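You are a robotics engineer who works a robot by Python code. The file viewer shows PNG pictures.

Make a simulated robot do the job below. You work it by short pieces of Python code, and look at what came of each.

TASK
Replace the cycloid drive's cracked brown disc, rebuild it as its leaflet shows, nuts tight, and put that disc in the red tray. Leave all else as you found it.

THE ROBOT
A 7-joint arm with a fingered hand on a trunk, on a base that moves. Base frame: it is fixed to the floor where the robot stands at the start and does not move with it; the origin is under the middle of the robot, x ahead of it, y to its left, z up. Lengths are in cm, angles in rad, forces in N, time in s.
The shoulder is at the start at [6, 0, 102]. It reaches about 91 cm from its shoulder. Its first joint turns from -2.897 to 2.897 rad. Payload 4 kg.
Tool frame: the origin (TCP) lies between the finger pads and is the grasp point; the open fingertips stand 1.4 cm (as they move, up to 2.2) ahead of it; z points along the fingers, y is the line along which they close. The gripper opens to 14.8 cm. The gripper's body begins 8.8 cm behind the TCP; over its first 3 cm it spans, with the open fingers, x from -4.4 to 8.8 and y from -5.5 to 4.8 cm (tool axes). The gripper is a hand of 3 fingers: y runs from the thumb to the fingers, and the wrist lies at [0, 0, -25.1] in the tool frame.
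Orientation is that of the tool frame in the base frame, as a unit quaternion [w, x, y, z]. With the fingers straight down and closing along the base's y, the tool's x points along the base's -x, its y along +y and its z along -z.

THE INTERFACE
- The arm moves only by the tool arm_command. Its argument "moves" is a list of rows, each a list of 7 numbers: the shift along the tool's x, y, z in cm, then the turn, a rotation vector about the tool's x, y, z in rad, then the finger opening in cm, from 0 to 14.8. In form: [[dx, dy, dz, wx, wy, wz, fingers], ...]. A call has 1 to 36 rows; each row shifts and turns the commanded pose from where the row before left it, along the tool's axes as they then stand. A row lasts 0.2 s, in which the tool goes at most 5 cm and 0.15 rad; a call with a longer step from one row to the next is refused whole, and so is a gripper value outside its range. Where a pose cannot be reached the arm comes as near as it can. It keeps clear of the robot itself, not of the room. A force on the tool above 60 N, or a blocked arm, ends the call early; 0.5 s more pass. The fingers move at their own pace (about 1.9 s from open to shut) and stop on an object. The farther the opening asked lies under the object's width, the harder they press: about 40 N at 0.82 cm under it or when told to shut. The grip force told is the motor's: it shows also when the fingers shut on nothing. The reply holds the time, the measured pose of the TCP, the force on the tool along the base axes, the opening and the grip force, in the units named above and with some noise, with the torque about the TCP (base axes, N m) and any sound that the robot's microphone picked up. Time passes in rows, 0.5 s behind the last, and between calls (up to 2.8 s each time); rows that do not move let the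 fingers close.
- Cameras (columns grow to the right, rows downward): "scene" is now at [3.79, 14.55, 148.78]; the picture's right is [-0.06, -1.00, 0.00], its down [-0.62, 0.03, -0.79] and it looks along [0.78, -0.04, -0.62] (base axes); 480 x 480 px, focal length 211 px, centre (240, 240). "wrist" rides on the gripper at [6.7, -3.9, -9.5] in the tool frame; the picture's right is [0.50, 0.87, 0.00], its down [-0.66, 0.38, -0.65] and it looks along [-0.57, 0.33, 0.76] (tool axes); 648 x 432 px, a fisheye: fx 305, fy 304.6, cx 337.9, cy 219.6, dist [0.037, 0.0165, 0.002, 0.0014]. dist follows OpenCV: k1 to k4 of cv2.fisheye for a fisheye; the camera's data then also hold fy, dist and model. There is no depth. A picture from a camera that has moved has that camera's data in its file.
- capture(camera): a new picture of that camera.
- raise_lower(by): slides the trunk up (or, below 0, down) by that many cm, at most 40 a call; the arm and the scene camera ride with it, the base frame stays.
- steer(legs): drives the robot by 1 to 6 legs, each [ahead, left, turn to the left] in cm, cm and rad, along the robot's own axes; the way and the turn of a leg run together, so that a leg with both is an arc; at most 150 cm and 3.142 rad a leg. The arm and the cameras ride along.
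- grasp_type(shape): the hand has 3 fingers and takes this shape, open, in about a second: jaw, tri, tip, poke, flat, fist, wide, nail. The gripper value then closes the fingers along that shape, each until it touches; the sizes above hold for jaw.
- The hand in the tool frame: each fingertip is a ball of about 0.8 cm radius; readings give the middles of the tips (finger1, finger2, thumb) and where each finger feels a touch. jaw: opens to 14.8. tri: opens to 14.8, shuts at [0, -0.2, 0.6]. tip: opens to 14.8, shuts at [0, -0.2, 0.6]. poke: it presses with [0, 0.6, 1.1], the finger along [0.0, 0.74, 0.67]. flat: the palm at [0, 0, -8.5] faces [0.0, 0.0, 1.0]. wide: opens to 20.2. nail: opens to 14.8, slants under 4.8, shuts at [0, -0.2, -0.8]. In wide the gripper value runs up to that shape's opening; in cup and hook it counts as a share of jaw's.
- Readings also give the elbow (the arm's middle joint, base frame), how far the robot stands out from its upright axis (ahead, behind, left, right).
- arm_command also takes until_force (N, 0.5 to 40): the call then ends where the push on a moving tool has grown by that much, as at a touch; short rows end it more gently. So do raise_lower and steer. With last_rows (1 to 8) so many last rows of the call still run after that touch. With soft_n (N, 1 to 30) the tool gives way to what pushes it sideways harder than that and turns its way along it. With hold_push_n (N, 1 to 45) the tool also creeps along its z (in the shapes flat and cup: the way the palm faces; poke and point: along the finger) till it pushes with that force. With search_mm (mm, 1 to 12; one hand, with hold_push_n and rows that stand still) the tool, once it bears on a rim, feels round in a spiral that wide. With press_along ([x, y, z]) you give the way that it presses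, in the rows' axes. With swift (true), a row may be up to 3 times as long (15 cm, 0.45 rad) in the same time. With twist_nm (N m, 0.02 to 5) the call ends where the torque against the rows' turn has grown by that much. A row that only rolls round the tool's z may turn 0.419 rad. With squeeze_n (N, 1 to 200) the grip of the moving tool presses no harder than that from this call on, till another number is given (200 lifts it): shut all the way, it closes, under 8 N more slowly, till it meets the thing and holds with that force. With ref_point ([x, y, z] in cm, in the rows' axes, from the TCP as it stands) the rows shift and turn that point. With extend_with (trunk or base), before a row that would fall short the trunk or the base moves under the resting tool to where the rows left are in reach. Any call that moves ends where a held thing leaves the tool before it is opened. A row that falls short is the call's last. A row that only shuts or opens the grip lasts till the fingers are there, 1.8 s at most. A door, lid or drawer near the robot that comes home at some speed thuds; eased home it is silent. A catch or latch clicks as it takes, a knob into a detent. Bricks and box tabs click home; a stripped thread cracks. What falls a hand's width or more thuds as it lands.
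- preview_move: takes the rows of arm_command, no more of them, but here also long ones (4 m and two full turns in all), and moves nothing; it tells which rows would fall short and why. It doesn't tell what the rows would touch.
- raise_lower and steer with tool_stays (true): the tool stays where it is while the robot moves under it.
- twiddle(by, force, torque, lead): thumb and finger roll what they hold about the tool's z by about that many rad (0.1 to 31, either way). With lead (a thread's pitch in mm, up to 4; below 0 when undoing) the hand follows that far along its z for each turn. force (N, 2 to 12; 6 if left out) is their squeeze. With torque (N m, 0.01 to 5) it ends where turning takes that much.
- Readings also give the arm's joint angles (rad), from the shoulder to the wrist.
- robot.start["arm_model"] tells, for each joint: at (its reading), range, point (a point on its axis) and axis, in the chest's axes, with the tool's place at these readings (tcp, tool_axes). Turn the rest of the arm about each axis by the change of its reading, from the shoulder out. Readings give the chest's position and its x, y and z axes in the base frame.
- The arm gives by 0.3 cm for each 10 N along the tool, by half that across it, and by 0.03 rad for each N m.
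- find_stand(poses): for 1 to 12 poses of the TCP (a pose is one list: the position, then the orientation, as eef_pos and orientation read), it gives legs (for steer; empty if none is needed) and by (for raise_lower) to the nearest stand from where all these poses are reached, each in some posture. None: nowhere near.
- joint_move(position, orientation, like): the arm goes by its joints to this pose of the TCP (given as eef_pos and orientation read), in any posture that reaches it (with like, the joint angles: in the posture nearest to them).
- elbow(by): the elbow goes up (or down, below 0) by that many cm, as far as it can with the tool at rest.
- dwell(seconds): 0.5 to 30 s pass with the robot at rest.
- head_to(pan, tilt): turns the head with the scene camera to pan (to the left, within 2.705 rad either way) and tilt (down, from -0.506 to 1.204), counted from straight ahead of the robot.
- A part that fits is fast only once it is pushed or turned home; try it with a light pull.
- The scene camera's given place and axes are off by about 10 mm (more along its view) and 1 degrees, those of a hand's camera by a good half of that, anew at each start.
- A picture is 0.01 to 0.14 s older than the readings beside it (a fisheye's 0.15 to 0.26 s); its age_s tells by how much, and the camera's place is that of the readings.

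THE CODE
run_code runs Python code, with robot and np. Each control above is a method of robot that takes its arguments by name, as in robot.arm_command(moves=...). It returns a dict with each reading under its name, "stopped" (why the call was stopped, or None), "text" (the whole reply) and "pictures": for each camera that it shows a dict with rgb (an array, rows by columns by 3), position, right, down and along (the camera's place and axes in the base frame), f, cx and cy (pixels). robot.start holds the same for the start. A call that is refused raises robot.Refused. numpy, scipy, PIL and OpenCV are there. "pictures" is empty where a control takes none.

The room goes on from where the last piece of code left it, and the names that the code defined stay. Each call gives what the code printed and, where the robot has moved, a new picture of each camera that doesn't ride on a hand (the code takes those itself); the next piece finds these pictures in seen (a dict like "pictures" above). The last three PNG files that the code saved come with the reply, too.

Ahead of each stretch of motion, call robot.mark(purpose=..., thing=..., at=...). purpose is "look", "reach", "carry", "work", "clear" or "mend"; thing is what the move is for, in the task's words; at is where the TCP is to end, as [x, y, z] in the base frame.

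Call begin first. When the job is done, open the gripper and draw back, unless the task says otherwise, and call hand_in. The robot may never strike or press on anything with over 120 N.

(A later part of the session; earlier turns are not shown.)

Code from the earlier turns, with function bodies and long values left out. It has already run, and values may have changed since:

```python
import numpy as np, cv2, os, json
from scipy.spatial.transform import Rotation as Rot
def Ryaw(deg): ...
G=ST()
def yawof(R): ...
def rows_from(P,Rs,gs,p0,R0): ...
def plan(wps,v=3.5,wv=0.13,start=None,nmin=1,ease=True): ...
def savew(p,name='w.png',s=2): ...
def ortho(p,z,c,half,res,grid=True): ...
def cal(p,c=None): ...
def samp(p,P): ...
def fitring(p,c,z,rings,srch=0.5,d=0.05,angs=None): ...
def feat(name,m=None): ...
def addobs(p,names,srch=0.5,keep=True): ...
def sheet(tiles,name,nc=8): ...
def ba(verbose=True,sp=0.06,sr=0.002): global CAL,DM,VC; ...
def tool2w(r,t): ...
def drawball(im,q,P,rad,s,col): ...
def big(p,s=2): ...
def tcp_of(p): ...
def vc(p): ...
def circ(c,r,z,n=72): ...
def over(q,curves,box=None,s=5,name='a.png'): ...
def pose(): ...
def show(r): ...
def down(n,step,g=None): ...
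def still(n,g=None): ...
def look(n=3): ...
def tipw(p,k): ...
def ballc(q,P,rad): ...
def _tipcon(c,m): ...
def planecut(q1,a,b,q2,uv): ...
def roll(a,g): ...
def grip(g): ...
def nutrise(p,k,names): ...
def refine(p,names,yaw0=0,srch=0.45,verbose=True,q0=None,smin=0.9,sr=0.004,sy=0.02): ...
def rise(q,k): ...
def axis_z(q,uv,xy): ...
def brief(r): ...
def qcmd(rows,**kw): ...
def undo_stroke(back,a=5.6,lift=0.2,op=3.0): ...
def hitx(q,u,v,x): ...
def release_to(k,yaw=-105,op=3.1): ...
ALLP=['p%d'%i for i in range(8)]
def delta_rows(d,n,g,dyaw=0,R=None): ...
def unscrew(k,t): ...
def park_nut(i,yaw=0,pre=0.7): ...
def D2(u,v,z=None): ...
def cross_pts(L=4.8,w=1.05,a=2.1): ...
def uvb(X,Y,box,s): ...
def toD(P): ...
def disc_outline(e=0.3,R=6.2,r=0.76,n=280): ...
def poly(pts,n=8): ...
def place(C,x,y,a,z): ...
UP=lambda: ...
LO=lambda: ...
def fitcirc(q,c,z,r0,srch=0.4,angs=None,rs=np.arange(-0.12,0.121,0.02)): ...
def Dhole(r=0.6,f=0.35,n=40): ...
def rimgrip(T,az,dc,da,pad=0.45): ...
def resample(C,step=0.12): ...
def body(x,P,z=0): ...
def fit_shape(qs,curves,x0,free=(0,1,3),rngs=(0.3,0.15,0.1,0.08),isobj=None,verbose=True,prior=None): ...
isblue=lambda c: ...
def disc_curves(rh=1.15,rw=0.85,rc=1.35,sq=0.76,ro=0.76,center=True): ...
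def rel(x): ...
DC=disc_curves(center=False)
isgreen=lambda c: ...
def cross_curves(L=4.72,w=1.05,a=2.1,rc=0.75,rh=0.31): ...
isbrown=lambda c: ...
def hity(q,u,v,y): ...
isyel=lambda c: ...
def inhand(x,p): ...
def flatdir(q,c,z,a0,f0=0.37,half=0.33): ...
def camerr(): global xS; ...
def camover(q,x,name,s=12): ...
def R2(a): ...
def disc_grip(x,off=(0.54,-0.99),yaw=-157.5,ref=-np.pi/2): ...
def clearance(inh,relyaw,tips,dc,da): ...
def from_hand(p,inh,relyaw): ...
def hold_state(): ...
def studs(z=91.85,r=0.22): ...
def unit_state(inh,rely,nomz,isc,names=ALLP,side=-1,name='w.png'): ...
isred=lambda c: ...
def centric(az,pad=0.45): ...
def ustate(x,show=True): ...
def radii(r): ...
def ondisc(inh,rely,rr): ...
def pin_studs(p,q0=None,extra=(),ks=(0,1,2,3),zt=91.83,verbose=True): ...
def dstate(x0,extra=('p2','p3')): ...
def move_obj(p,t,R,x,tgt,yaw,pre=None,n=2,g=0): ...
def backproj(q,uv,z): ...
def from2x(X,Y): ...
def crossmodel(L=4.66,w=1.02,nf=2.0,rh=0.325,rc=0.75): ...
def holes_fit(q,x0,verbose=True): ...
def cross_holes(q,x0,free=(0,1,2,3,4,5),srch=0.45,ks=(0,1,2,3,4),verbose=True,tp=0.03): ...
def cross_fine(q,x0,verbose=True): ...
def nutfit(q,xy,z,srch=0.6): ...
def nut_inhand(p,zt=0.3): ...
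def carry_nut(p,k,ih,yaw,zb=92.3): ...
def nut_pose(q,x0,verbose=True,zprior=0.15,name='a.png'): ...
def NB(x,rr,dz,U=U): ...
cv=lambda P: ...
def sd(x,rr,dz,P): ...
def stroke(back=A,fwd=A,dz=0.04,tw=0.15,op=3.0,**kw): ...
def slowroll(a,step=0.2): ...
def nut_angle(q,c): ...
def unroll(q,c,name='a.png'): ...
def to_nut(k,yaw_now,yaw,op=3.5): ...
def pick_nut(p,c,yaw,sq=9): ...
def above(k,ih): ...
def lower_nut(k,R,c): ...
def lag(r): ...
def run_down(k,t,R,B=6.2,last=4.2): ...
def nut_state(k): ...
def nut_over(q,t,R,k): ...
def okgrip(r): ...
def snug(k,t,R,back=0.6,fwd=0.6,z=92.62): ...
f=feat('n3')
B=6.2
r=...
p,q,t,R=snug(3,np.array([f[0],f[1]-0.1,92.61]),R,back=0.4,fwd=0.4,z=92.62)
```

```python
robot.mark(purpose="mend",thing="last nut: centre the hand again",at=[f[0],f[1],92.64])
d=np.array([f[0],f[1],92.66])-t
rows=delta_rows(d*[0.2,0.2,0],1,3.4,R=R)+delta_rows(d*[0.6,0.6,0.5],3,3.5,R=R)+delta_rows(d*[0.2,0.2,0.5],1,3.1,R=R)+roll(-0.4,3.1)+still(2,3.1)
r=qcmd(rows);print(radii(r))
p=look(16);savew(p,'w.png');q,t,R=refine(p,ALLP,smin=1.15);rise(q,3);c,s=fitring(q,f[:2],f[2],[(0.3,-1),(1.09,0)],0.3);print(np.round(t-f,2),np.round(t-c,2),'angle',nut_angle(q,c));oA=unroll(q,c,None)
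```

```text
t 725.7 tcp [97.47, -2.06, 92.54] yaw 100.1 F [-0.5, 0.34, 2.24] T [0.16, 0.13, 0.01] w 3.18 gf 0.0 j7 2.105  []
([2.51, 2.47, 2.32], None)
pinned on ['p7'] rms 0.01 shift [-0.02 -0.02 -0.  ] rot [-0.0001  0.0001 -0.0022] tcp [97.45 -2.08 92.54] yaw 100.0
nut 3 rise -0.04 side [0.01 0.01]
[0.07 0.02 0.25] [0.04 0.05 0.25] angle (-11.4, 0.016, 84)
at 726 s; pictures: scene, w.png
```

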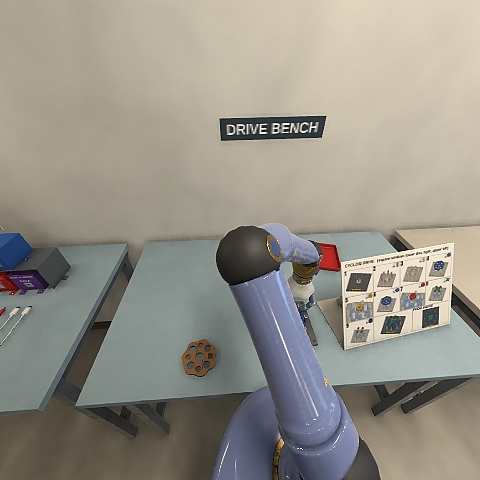

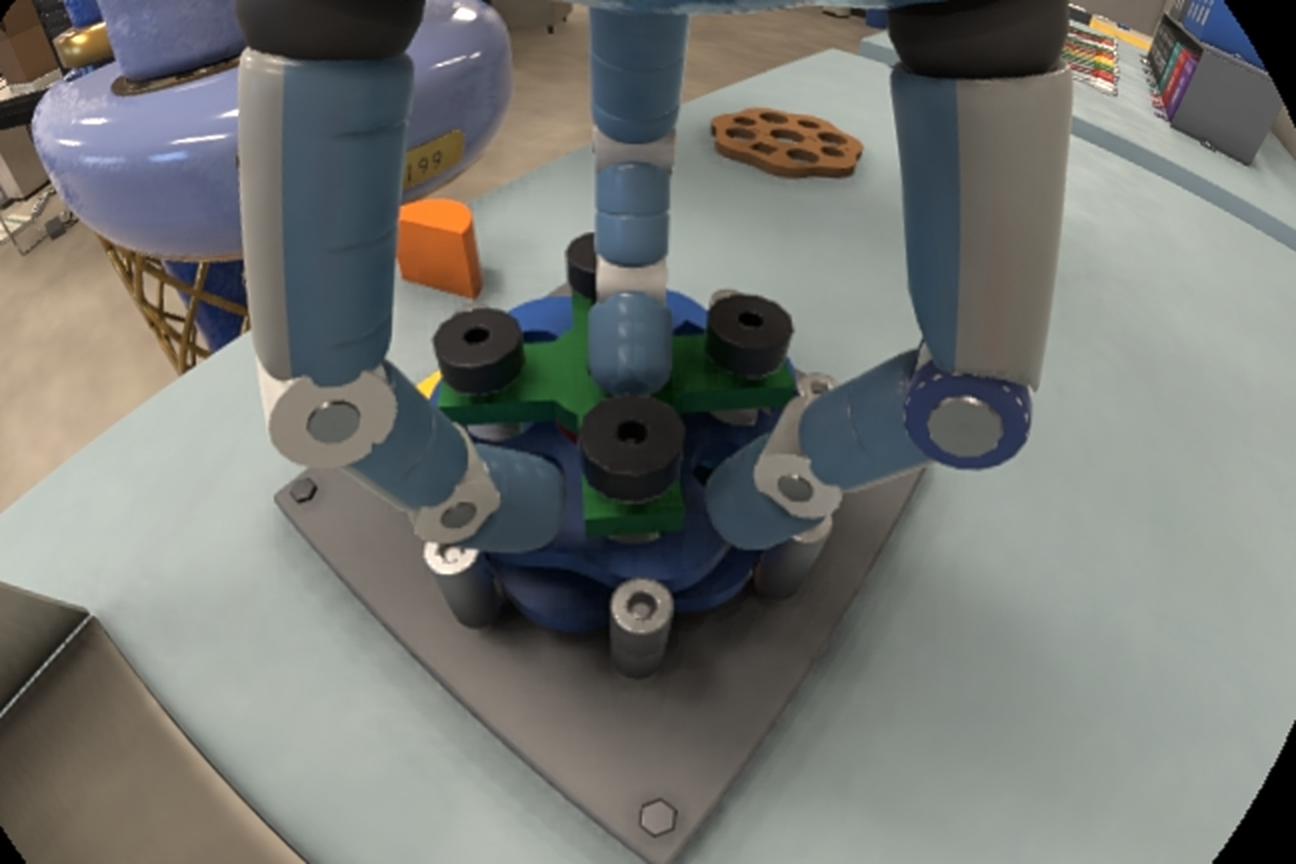

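```python
robot.mark(purpose="work",thing="snug the last nut",at=[f[0],f[1],92.62])
r=qcmd(down(1,-0.08,3.0)+grip(0)+still(2,0),squeeze_n=16);print(radii(r),lag(r))
if okgrip(r):
    r=qcmd(roll(0.38,0),twist_nm=0.25);print(radii(r),lag(r))
p=look(8);savew(p,'w.png')
```

```text
t 727.4 tcp [97.72, -2.02, 92.66] yaw 99.8 F [1.17, -2.23, 7.6] T [-0.02, -0.04, -0.02] w 0.83 gf 15.9 j7 2.107  []
([1.39, 1.2, 1.29], [[1.04, 0.7, 0.57], [-0.97, 0.47, 0.58], [-0.06, -0.99, 0.69]]) [4, 4, -3]
at 727 s; pictures: scene, w.png
```

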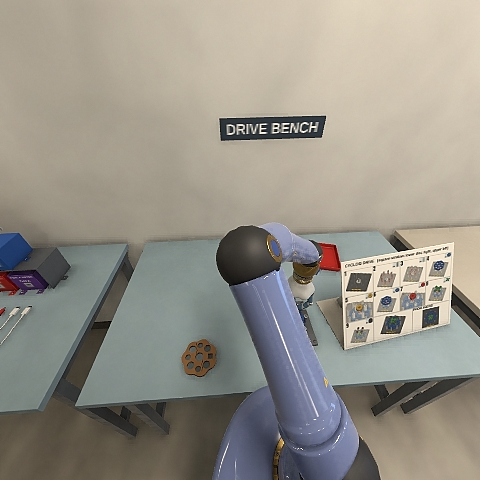

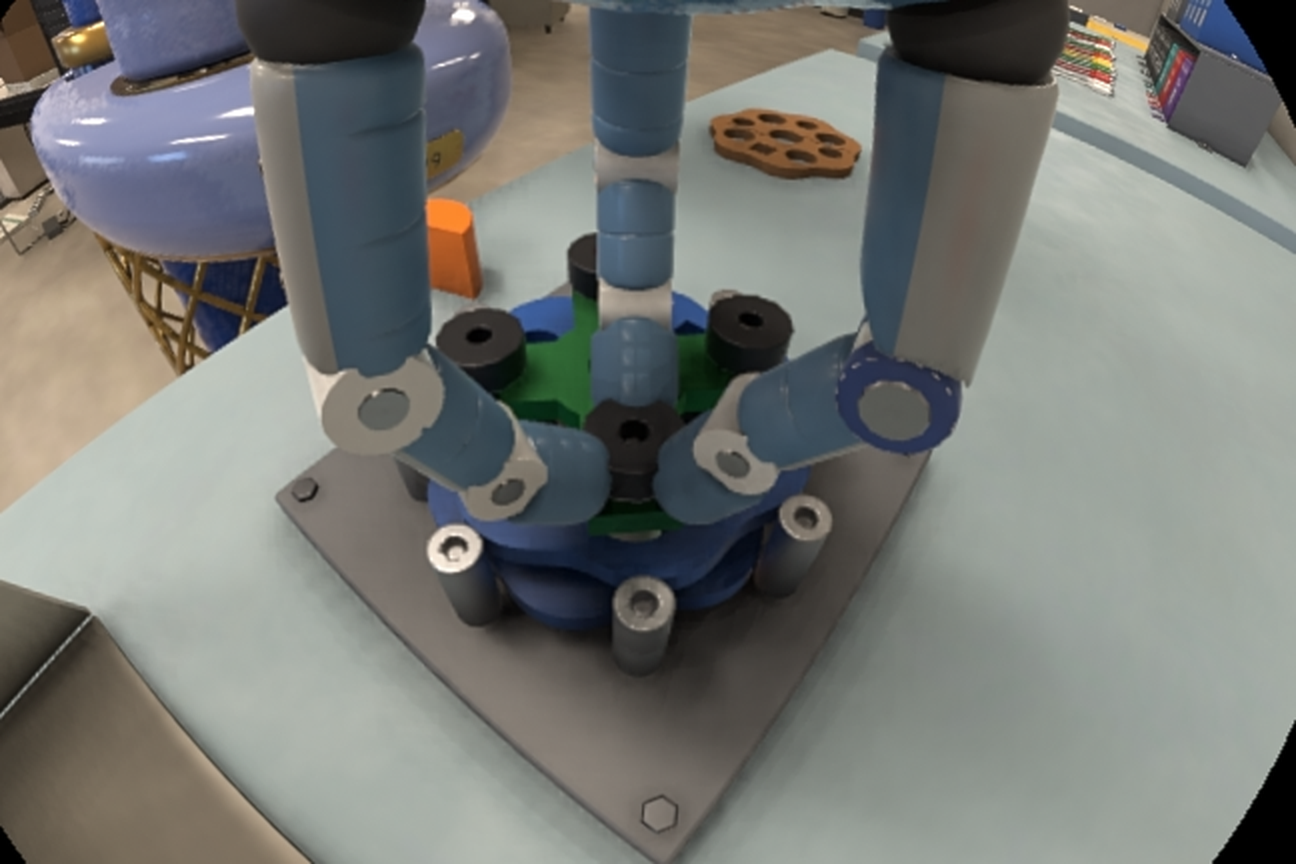

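```python
r=qcmd(grip(2.9)+down(1,-0.08,2.9)+grip(0)+still(1,0),squeeze_n=14);print(radii(r),lag(r))
if okgrip(r) and r['width']>1.55:
    r=qcmd(roll(0.38,0),twist_nm=0.25);print(radii(r),lag(r))
p=look(8);savew(p,'w.png');q,t,R=refine(p,ALLP,smin=1.15);print(np.round(t-f,2))
```

```text
t 730.1 tcp [97.56, -2.03, 92.59] yaw 99.9 F [1.23, -1.32, 7.11] T [0.07, -0.05, -0.05] w 0.99 gf 13.9 j7 2.108  []
([1.46, 1.26, 1.25], [[1.02, 0.68, 0.44], [-1.08, 0.48, 0.52], [-0.11, -0.98, 0.57]]) [4, 6, -6]
pinned on ['p0', 'p6', 'p7'] rms 0.09 shift [-0.06 -0.02 -0.05] rot [-0.0006  0.001  -0.0015] tcp [97.5  -2.04 92.53] yaw 99.9
[0.12 0.06 0.25]
at 730 s; pictures: scene, w.png
```

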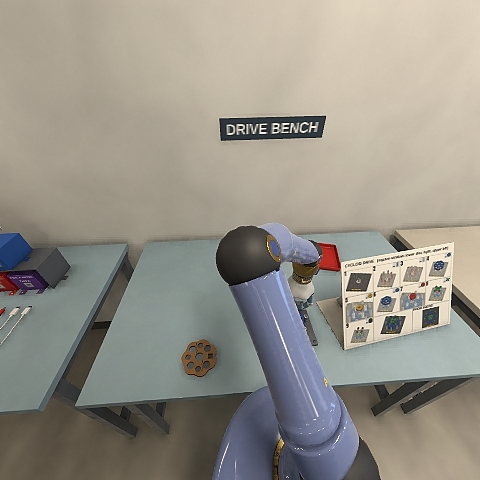

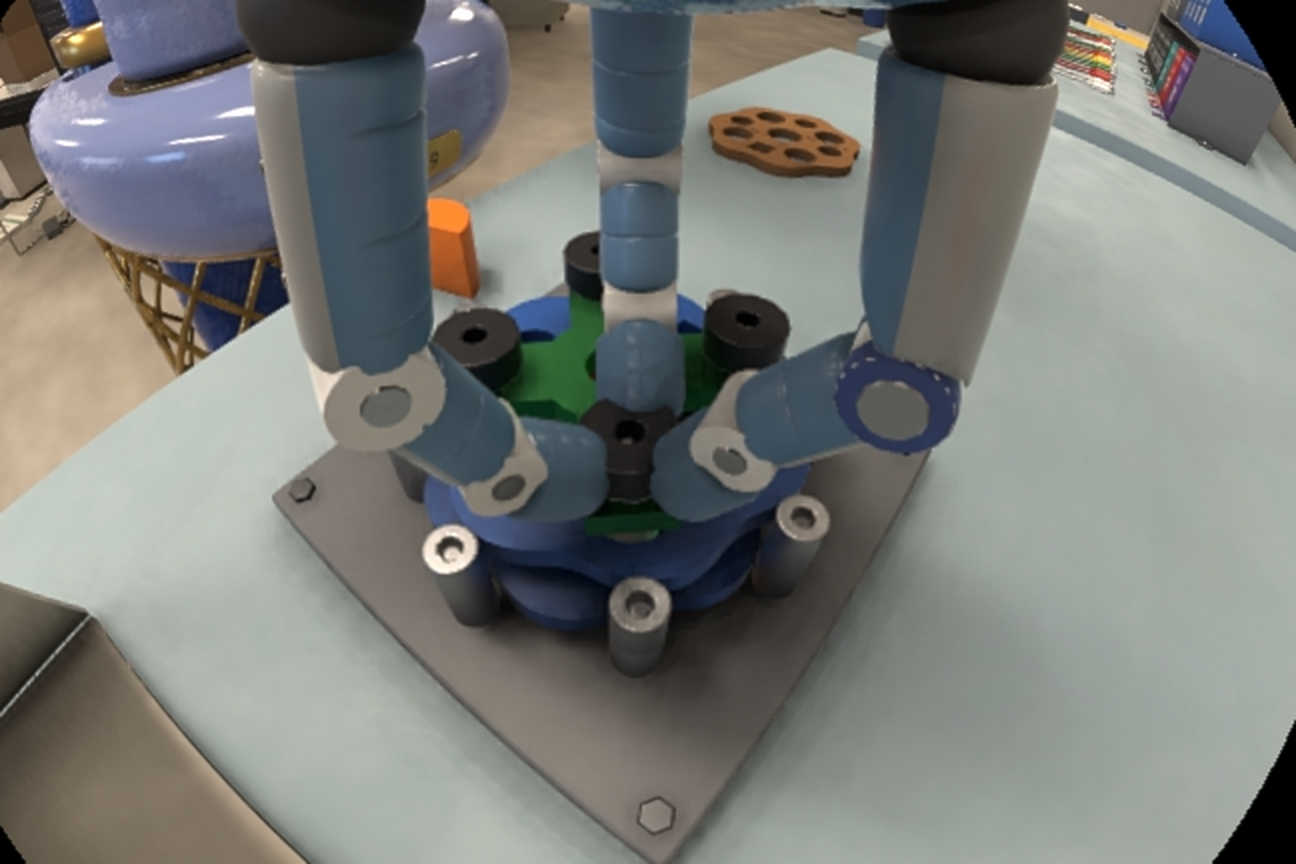

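```python
r=qcmd(grip(2.9)+delta_rows([-0.08,-0.05,0.2],1,2.9,R=R)+still(2,2.9));print(radii(r))
p=look(8);q,t,R=refine(p,ALLP,smin=1.15);print(np.round(t-f,2))
r=qcmd(grip(0)+still(1,0),squeeze_n=15);print(radii(r),lag(r))
if okgrip(r) and r['width']>1.55:
    r=qcmd(roll(0.38,0),twist_nm=0.25);print(radii(r),lag(r))
p=look(8);savew(p,'w.png');q,t,R=refine(p,ALLP,smin=1.15);print(np.round(t-f,2))
```

```text
t 732.9 tcp [97.46, -2.05, 92.41] yaw 100.0 F [-0.3, -0.19, -0.11] T [0.03, 0.05, 0.02] w 3.0 gf 0.0 j7 2.108  []
([2.17, 2.32, 2.33], None)
pinned on ['p6', 'p7'] rms 0.06 shift [-0.02  0.03  0.13] rot [-0.0003  0.0005 -0.0108] tcp [97.44 -2.03 92.54] yaw 99.4
[0.06 0.07 0.25]
t 734.2 tcp [97.45, -2.07, 92.41] yaw 100.0 F [-0.51, -0.29, 2.16] T [-0.02, 0.04, -0.02] w 1.51 gf 14.8 j7 2.108  []
([1.61, 1.22, 1.31], [[1.11, 0.65, 0.56], [-0.94, 0.54, 0.46], [0.0, -1.1, 0.51]]) [0, 0, 0]
pinned on ['p0', 'p6', 'p7'] rms 0.11 shift [-0.09  0.05  0.14] rot [ 0.001  -0.0003  0.0006] tcp [97.36 -2.02 92.56] yaw 100.0
[-0.02  0.08  0.27]
at 734 s; pictures: scene, w.png
```

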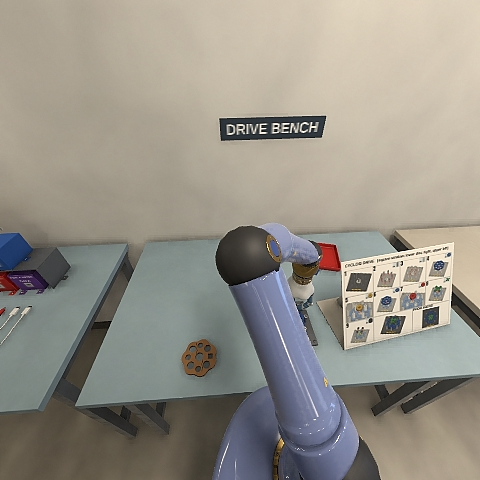

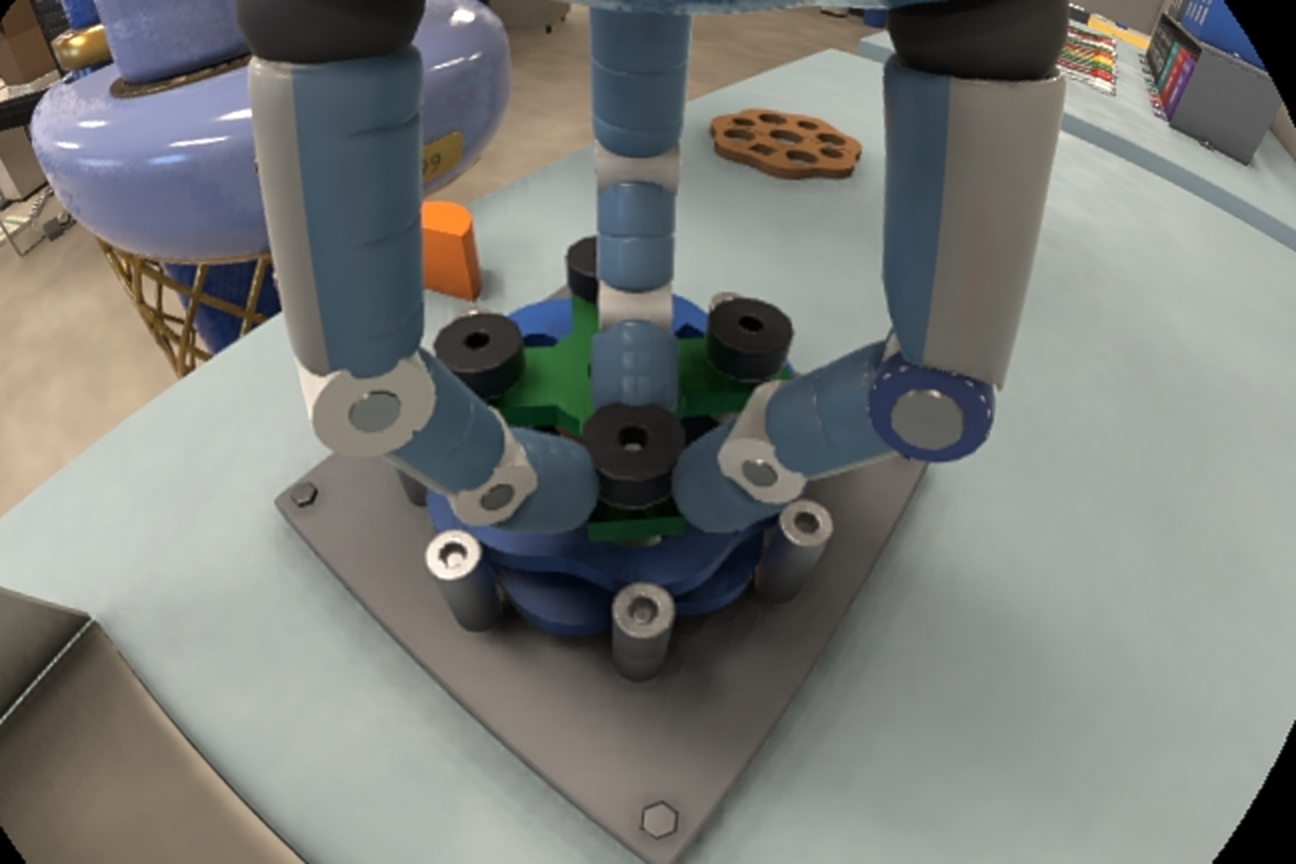

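```python
r=qcmd(down(1,-0.05,0)+roll(0.36,0),twist_nm=0.25);print(radii(r),lag(r))
p=look(4);savew(p,'b.png')
```

```text
t 735.1 tcp [97.57, -2.02, 92.47] yaw 79.7 F [-0.4, 2.3, -0.2] T [-0.01, 0.01, 0.09] w 1.43 gf 15.3 j7 2.416  []
([1.45, 1.07, 1.26], [[1.18, 0.36, 0.49], [-0.75, 0.76, 0.46], [0.08, -1.11, 0.4]]) [-13, -15, 4]
at 735 s; pictures: scene, b.png
```

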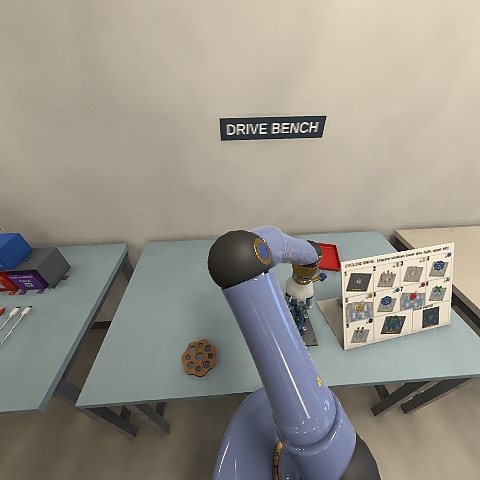

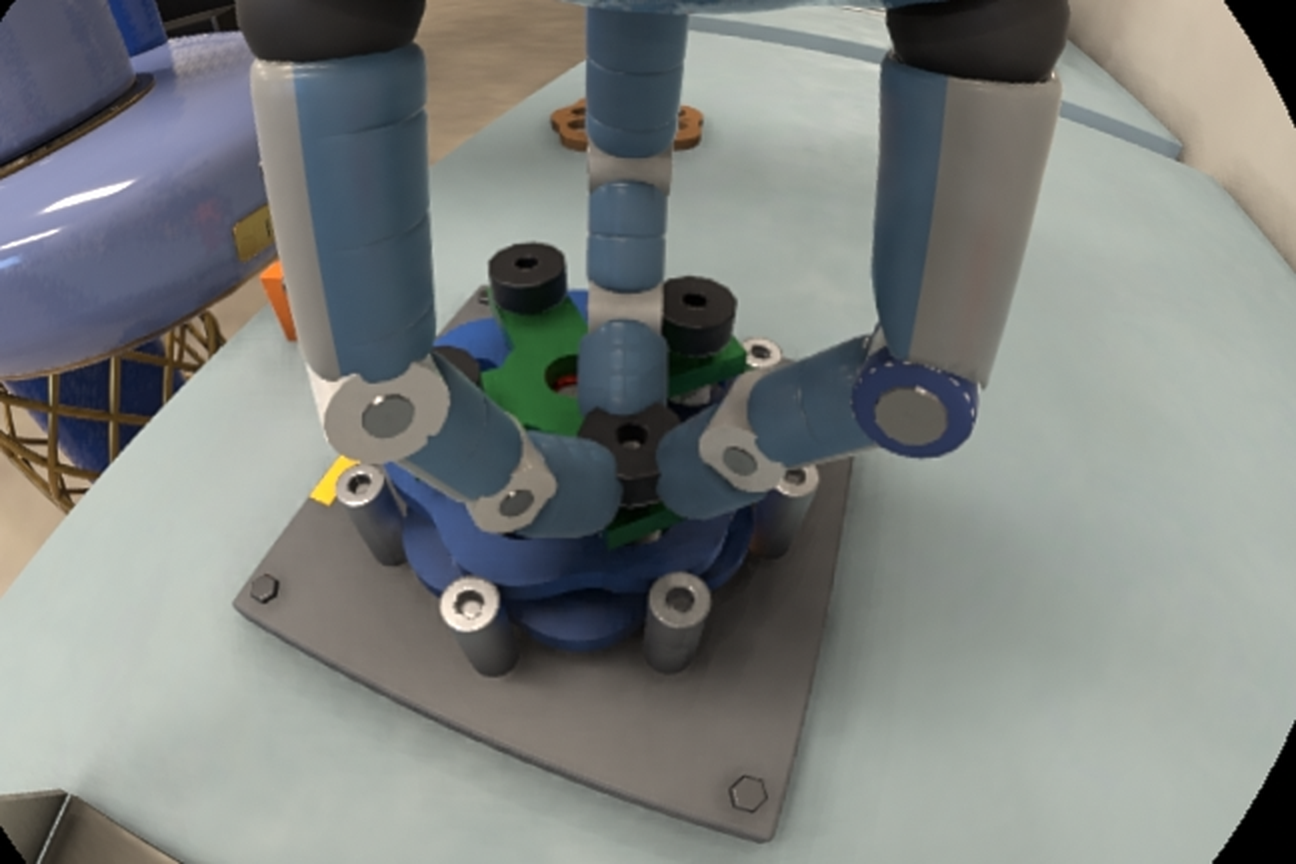

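```python
robot.mark(purpose="clear",thing="the rebuilt drive",at=[97.3,-1.5,96.5])
r=qcmd(grip(3.0)+down(1,-0.6,3.0)+down(1,-1.3,3.2)+down(1,-1.3,4.5)+down(1,-0.8,6)+still(2,6));print(radii(r))
p=look(16);savew(p,'w.png');q,t,R=refine(p,ALLP,smin=1.15)
for k in range(4):
    rise(q,k);fk=feat('n%d'%k);c,s=fitring(q,fk[:2],fk[2],[(0.3,-1),(1.09,0)],0.3);print('  ',np.round(c-fk,2),round(s,2),nut_angle(q,c))
print(G.r['text'])
```

```text
t 737.5 tcp [97.26, -2.06, 96.52] yaw 79.6 F [0.25, -0.06, 0.13] T [-0.01, 0.0, -0.01] w 5.97 gf 0.1 j7 2.475  []
([3.79, 3.8, 3.83], None)
pinned on ['p1', 'p6', 'p7'] rms 0.06 shift [ 0.04  0.03 -0.06] rot [-0.0007  0.0001 -0.0024] tcp [97.3  -2.03 96.46] yaw 79.5
nut 0 rise -0.03 side [-0. -0.]
   [-0.   -0.03  0.  ] 1.64 (-8.4, 0.005, 157)
nut 1 rise -0.04 side [0.01 0.01]
   [ 0.03 -0.04  0.  ] 1.63 (-13.9, 0.01, 151)
nut 2 rise 0.97 side [0.11 0.12]
   [0.13 0.04 0.  ] 0.39 (-7.1, 0.015, 74)
nut 3 rise 0.09 side [0.01 0.  ]
   [-0.01  0.09  0.  ] 1.11 (-12.4, 0.006, 118)
clock: 737.5
eef_pos: [97.44, -2.08, 96.51]
orientation: [0.001, -0.64, 0.768, 0.002]
force: [0.8, -0.1, 0.1]
mean force: [0.25, -0.06, 0.13]
torque: [-0.01, 0.0, -0.01]
width: 5.97
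gripper_force: 0.1
shape: tip
fingertips: [[3.31, 1.85, 0.59], [-3.27, 1.94, 0.58], [-0.03, -3.83, 0.66]]
joint angles: [-0.761, 0.702, -1.204, 2.004, 0.794, 1.016, 2.475]
elbow: [76.47, 17.71, 136.44]
joints allow a turn about the tool's z of: [0.698, -6.283]
trunk travel left (down, up): [-55.2, 3.8]
robot x, y, heading: [51.56, 4.58, -0.009]
stands out: [53.6, 34.3, 32.8, 29.8]
chest position: [51.44, 4.79, 111.65]
chest axes: [[1.0, -0.0094, -0.0001], [0.0094, 1.0, -0.0001], [0.0001, 0.0001, 1.0]]
head pan, tilt: [-0.056, 0.667]
stops so far: 1, the hardest at 75 N
at 737 s; pictures: scene, w.png
```

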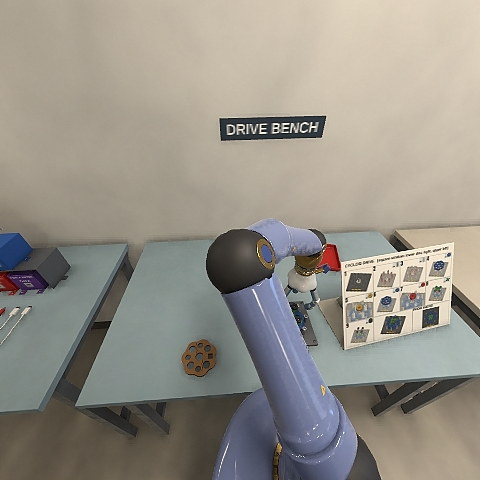

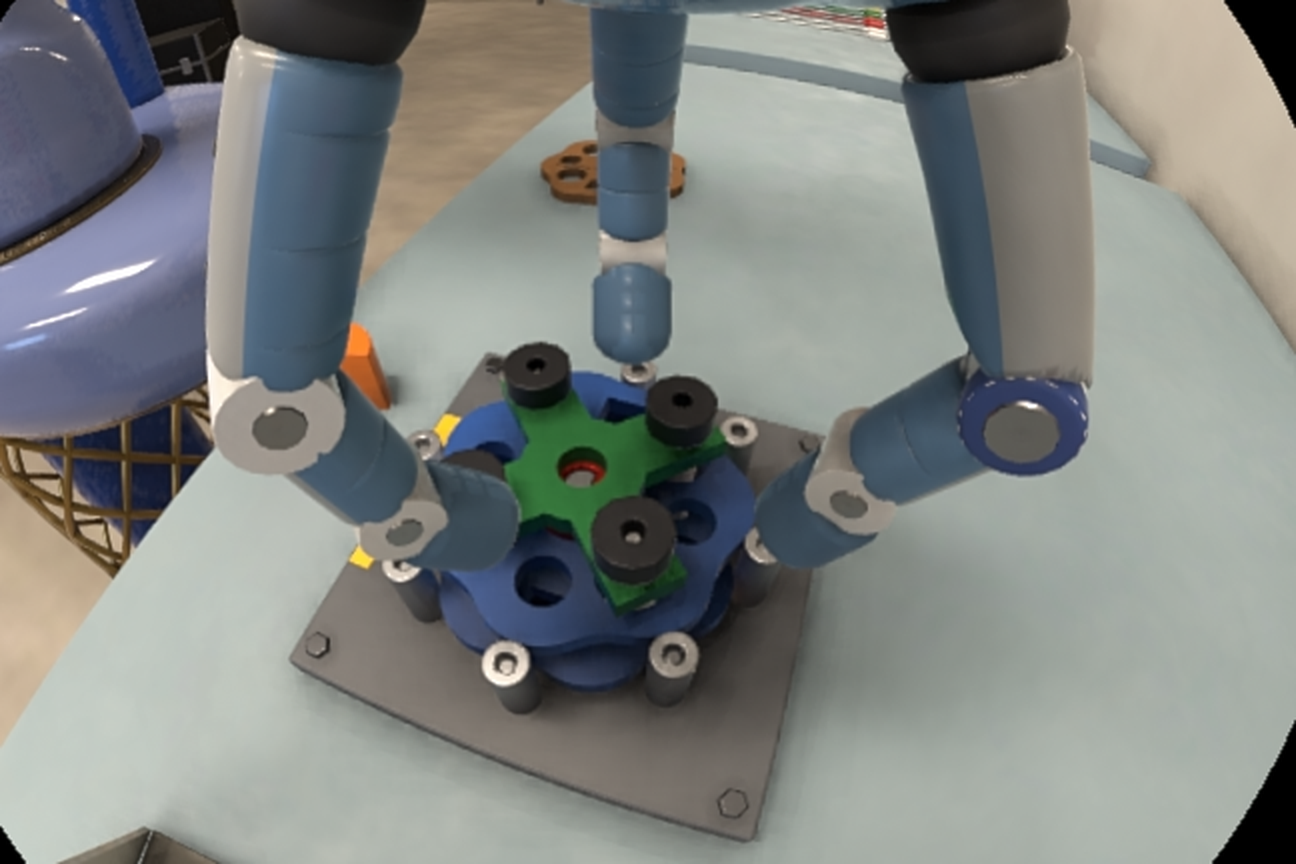

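```python
def rise2(q,k):
    f=feat('n%d'%k);out=[]
    for dz in (0,0.3):
        c,s=fitring(q,f[:2],f[2]+dz,[(1.1,0)],0.4);out.append((c-f)[:2])
    out=np.array(out);sl=(out[1]-out[0])/0.3;dz=-(out[0]@sl)/(sl@sl);print('nut',k,'rise %.2f'%dz,'side',np.round(out[0]+sl*dz,2),round(s,2))
for k in (0,1,3): rise2(q,k)
im,box=over(q,[(circ(feat('n%d'%k),1.1,92.26),(255,0,0)) for k in range(4)],s=7)
t0,R0=tcp_of(p)
def tiltR(yaw,tilt,az):
    a=np.radians(az);return Rot.from_rotvec(np.radians(tilt)*np.array([np.sin(a),-np.cos(a),0]))*Ryaw(yaw)
print(tiltR(0,20,-19).apply([0,0,1]))
def prev(T,Rt):
    rows=rows_from([np.array([100,5,100.]),np.array([110,0,97.]),np.array(T)],[Ryaw(-170),Ryaw(-80),Rt],[6]*3,t0,R0)
    return robot.preview_move(moves=rows)['text']
for tl in (0,8,12,16,20):
    print(tl,prev([126.6,-19.5,88.5],tiltR(-40,tl,-19)))
```

```text
nut 0 rise -0.07 side [-0.01 -0.  ] 0.81
nut 1 rise -0.06 side [-0.01 -0.  ] 0.82
nut 3 rise 0.02 side [-0.01 -0.  ] 0.7
[ 0.3233864  -0.11135087 -0.93969262]
0 would fall short: row 3 (row 3: the arm is stretched; short by 9.2 cm and 0.244 rad; no clear posture reaches the last pose from here; it does with the base 20.0 cm ahead and 0.0 to the left; with extend_with the robot looks for a place from which the rows are in reach)
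fingertips at the last pose, as now bent (base frame): [[125.5, -16.1, 88.0], [130.5, -20.4, 88.0], [124.3, -22.6, 88.0]]
8 would fall short: row 3 (row 3: the arm is stretched; short by 5.7 cm and 0.157 rad; no clear posture reaches the last pose from here; it does with the base 10.0 cm ahead and 0.0 to the left; it does with the tool turned by [0.035, -0.524, 0.035] rad about the base axes; with extend_with the robot looks for a place from which the rows are in reach)
fingertips at the last pose, as now bent (base frame): [[125.6, -16.1, 87.7], [130.6, -20.4, 88.5], [124.4, -22.6, 87.8]]
12 would fall short: row 3 (row 3: the arm is stretched; short by 3.1 cm and 0.087 rad; no clear posture reaches the last pose from here; it does with the base 10.0 cm ahead and 0.0 to the left; it does with the tool turned by [0.035, -0.524, 0.052] rad about the base axes; with extend_with the robot looks for a place from which the rows are in reach)
fingertips at the last pose, as now bent (base frame): [[125.7, -16.2, 87.5], [130.6, -20.4, 88.8], [124.5, -22.6, 87.8]]
16 every row is in reach
fingertips at the last pose, as now bent (base frame): [[125.7, -16.2, 87.4], [130.5, -20.4, 89.1], [124.5, -22.7, 87.7]]
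20 every row is in reach
fingertips at the last pose, as now bent (base frame): [[125.8, -16.2, 87.2], [130.5, -20.4, 89.3], [124.6, -22.7, 87.6]]
at 737 s; pictures: scene, a.png
```

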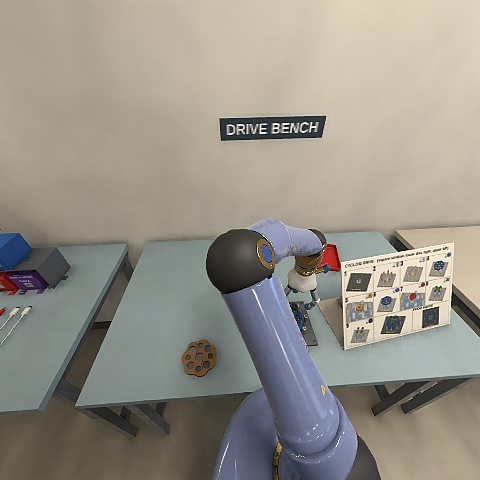

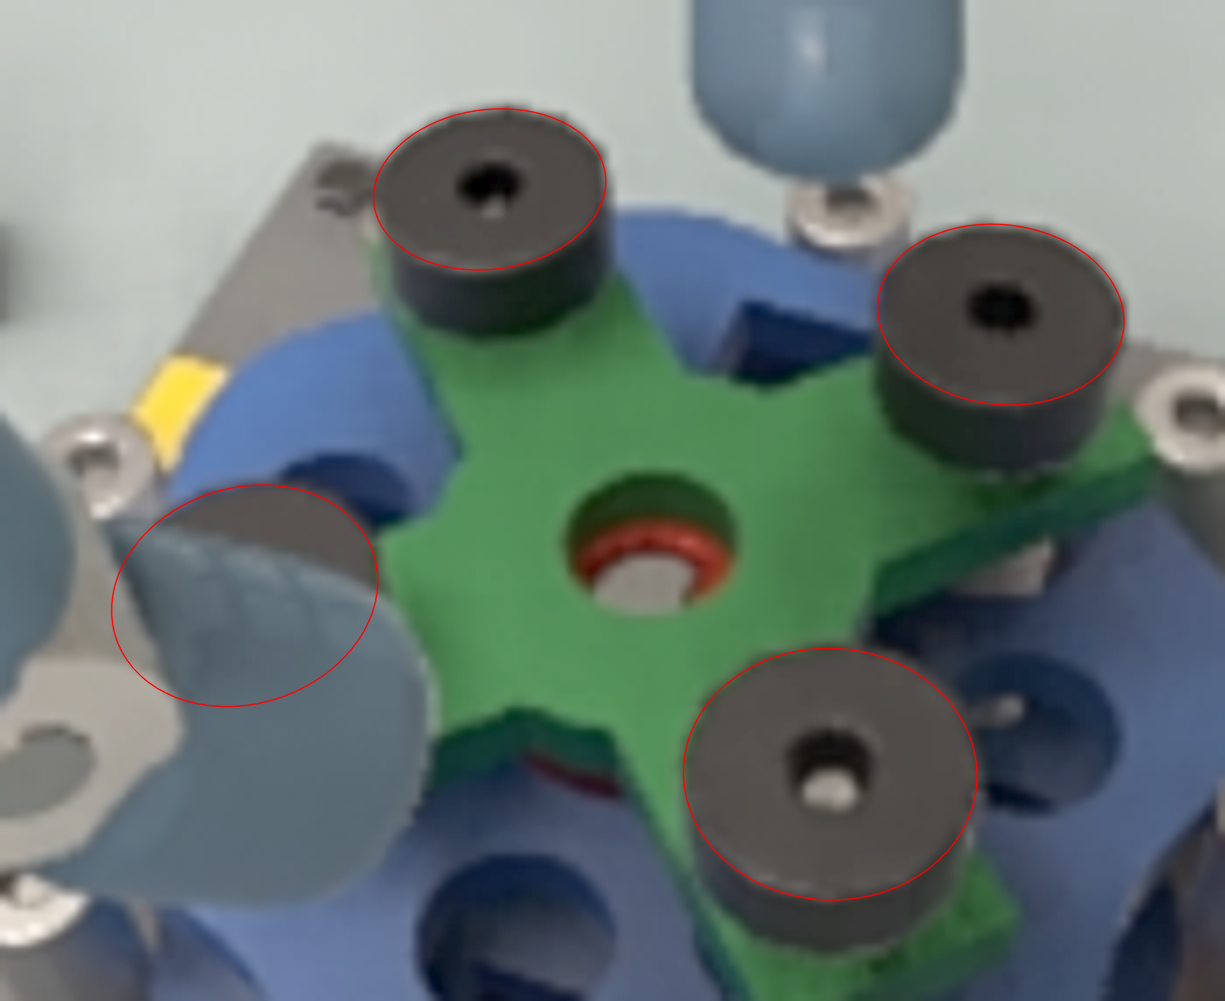

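```python
robot.mark(purpose="reach",thing="cracked brown disc",at=[85.05,31.05,86.4])
y0=yawof(R0)-360
rows=plan([([95.0,4.5,97.2],y0+30,8),([90.0,18,96.0],y0+72,11.5),([86.0,28.5,92.5],y0+108,13),([85.05,31.05,89.3],-154.7,13)],v=3.2,wv=0.147,start=(t0,R0))+still(2,13)
qcmd(rows)
p=look(6);q=cal(p);savew(p,'w.png');t,R=tcp_of(p)
x=fit_shape(q,DC,np.r_[85.05,31.05,85.72,np.radians(-90.4),0,0],free=(0,1,3),isobj=isbrown,rngs=(0.5,0.3,0.15,0.1))
x2=fit_shape(q,DC,x,free=(0,1,2,3,4,5),isobj=isbrown,rngs=(0.15,0.1,0.08));inhand(x2,p)
im,box=over(q,[(body(x2,C),(0,0,255)) for C in DC],s=4)
```

```text
t 741.5 tcp [85.48, 31.16, 89.44] yaw -154.9 F [-0.39, 0.03, -0.04] T [0.0, -0.01, 0.01] w 12.97 gf 0.0 j7 1.396  []
fit [84.89 31.15 85.72] yaw -90.14 tilt [0. 0.] n 710 of 720 med px 0.30
fit [84.88 31.13 85.69] yaw -90.14 tilt [0.001 0.001] n 701 of 720 med px 0.20
in hand [-0.56 -0.23  3.76] rel yaw 64.7 normal [-0.001  0.001 -1.   ]
at 741 s; pictures: scene, w.png, a.png
```

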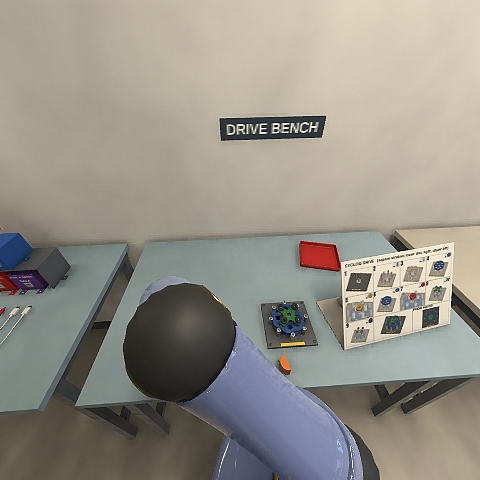

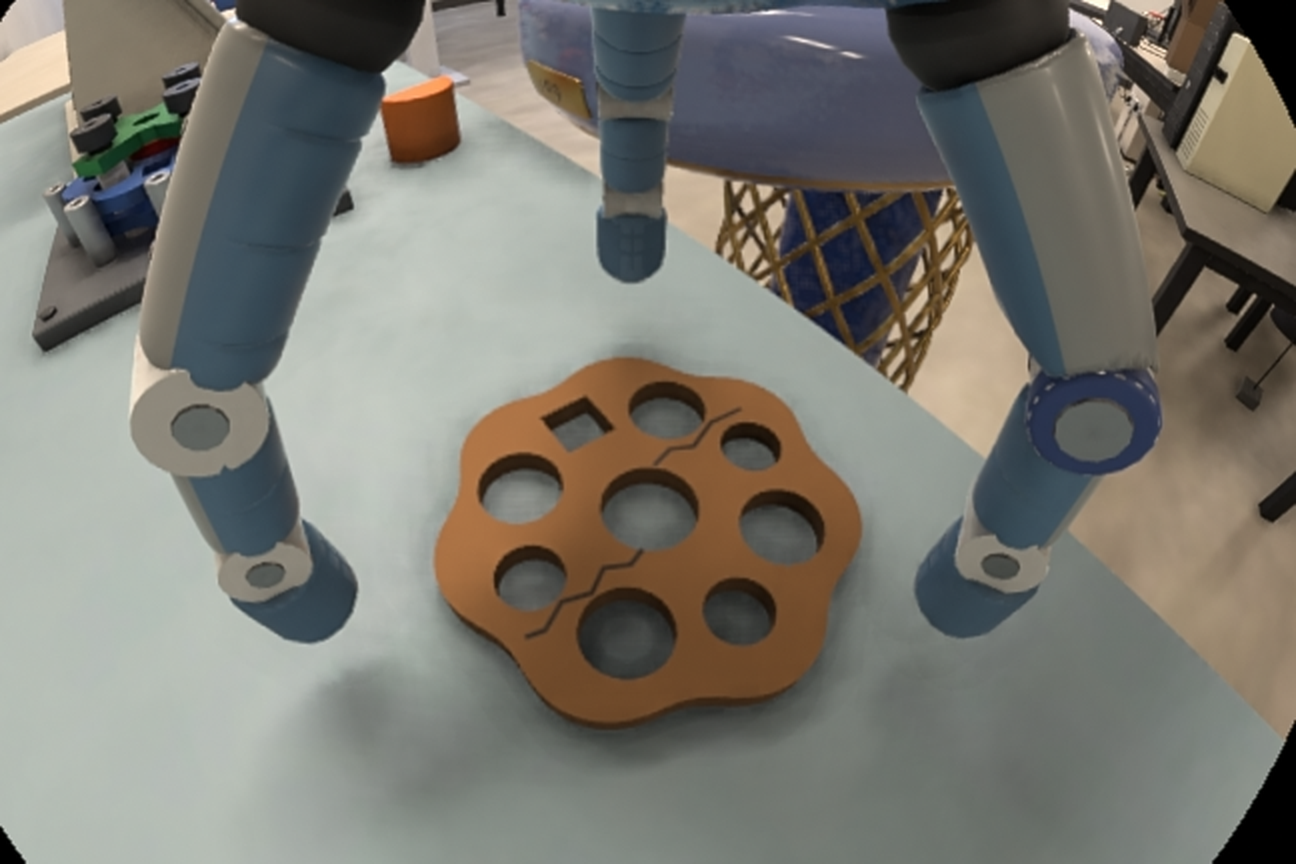

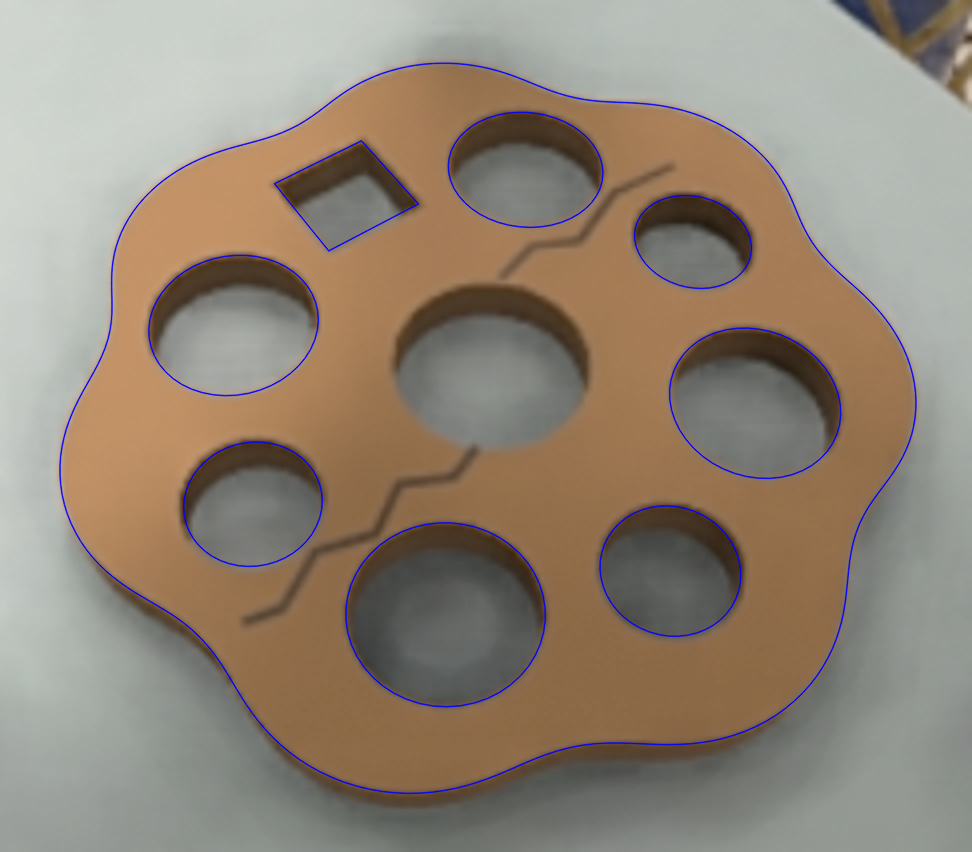

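```python
th=np.degrees(x[3]);best=None
for yaw in np.arange(-158,-150,0.5):
    az=np.radians(yaw+30-th+90);y=centric(az,pad=0.1);o=rimgrip(y[:2],az,(0,0.3),np.pi/2,pad=0.3);e=np.abs(o[:,1]).max()
    if best is None or e<best[0]: best=(e,yaw,y,o[:,1])
print(best);yaw=best[1];off=Rot.from_euler('z',th-90,degrees=True).apply([best[2][0],best[2][1]-0.3,0])
T=np.r_[x[:2]+off[:2],86.7];t0,R0=tcp_of(p)
rows=plan([(T+[0,0,0.9],yaw,12.4),(T,yaw,12.2)],v=1.0,wv=0.1,start=(t0,R0))
qcmd(rows)
r=qcmd(down(9,0.1,12.2),until_force=3);print(radii(r))
p=look(5);q=cal(p);x2=fit_shape(q,DC,x,free=(0,1,2,3,4,5),isobj=isbrown,rngs=(0.3,0.15,0.1,0.08));inhand(x2,p);print(tcp_of(p)[0]-x2[:3],off);savew(p,'w.png')
```

```text
(np.float64(5.764558246399896), np.float64(-155.0), array([-0.16377057,  0.62625804,  5.60641102]), array([-5.48207178,  5.76455825,  1.63341692]))
t 742.9 tcp [84.98, 30.69, 86.4] yaw -155.0 F [-0.1, -0.1, -0.1] T [0.02, 0.03, 0.03] w 11.82 gf 0.1 j7 1.339  []
t 744.2 tcp [84.92, 30.82, 86.4] yaw -155.1 F [0.9, 0.2, 2.1] T [-0.08, 0.03, -0.02] w 12.35 gf 0.0 j7 1.344 stopped in row 4: the force on the tool changed by as much as was asked; the commanded pose now lies on the row's line, as far along as the tool got []
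([6.92, 6.93, 6.95], [[6.51, 3.63, 1.43], [-6.5, 3.66, 1.42], None])
fit [84.94 31.14 85.66] yaw -90.20 tilt [0.    0.001] n 713 of 720 med px 0.21
in hand [ 0.16 -0.28  0.74] rel yaw 64.9 normal [ 0.  0. -1.]
[-0.02189856 -0.32274558  0.74261182] [ 0.1629817  -0.32665283  0.        ]
at 744 s; pictures: scene, w.png
```

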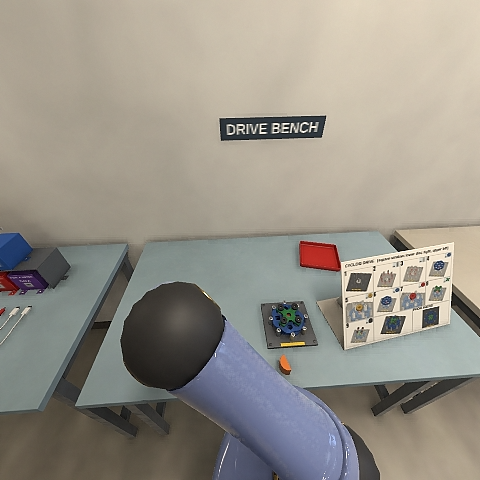

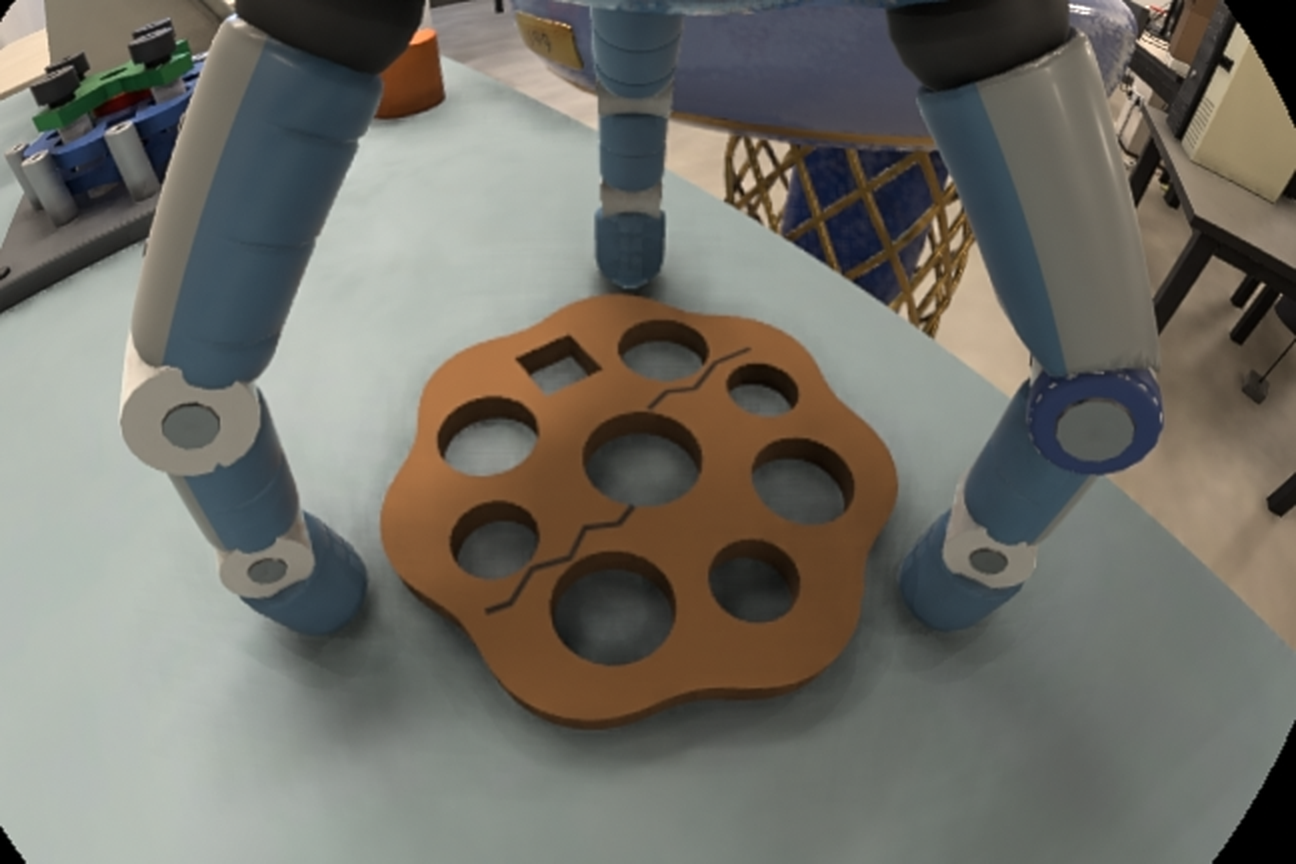

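```python
robot.mark(purpose="carry",thing="cracked brown disc to the red tray",at=[126.9,-20.0,88.6])
r=qcmd(grip(0)+still(9,0),squeeze_n=12,hold_push_n=7);print(radii(r))
r=qcmd(down(9,-0.08,0)+still(1,0));print(radii(r))
p=look(5);q=cal(p);x2=fit_shape(q,DC,x2,free=(0,1,3),isobj=isbrown,rngs=(0.5,0.3));x2=fit_shape(q,DC,x2,free=(0,1,2,3,4,5),isobj=isbrown,rngs=(0.3,0.15,0.1,0.08));inhand(x2,p);savew(p,'w.png')
```

```text
t 747.1 tcp [84.99, 30.77, 87.11] yaw -155.2 F [0.33, -0.97, 11.09] T [-0.25, -0.03, -0.03] w 8.9 gf 11.6 j7 1.36  []
([5.46, 5.12, 5.28], [[4.83, 2.68, 1.18], [-4.57, 2.57, 1.29], [0.06, -5.29, 1.19]])
t 749.3 tcp [84.81, 30.76, 87.05] yaw -155.2 F [0.2, 0.6, -0.1] T [-0.04, -0.01, -0.02] w 8.93 gf 12.3 j7 1.37  []
([5.34, 5.0, 5.24], [[4.83, 2.69, 1.61], [-4.53, 2.56, 1.41], [0.02, -5.71, 1.4]])
fit [84.71 31.31 85.66] yaw -89.64 tilt [0.    0.001] n 638 of 720 med px 0.51
fit [84.69 31.28 85.6 ] yaw -89.56 tilt [ 0.001 -0.001] n 638 of 720 med px 0.22
in hand [ 0.12 -0.53  1.44] rel yaw 65.6 normal [-0.002  0.008 -1.   ]
at 749 s; pictures: scene, w.png
```

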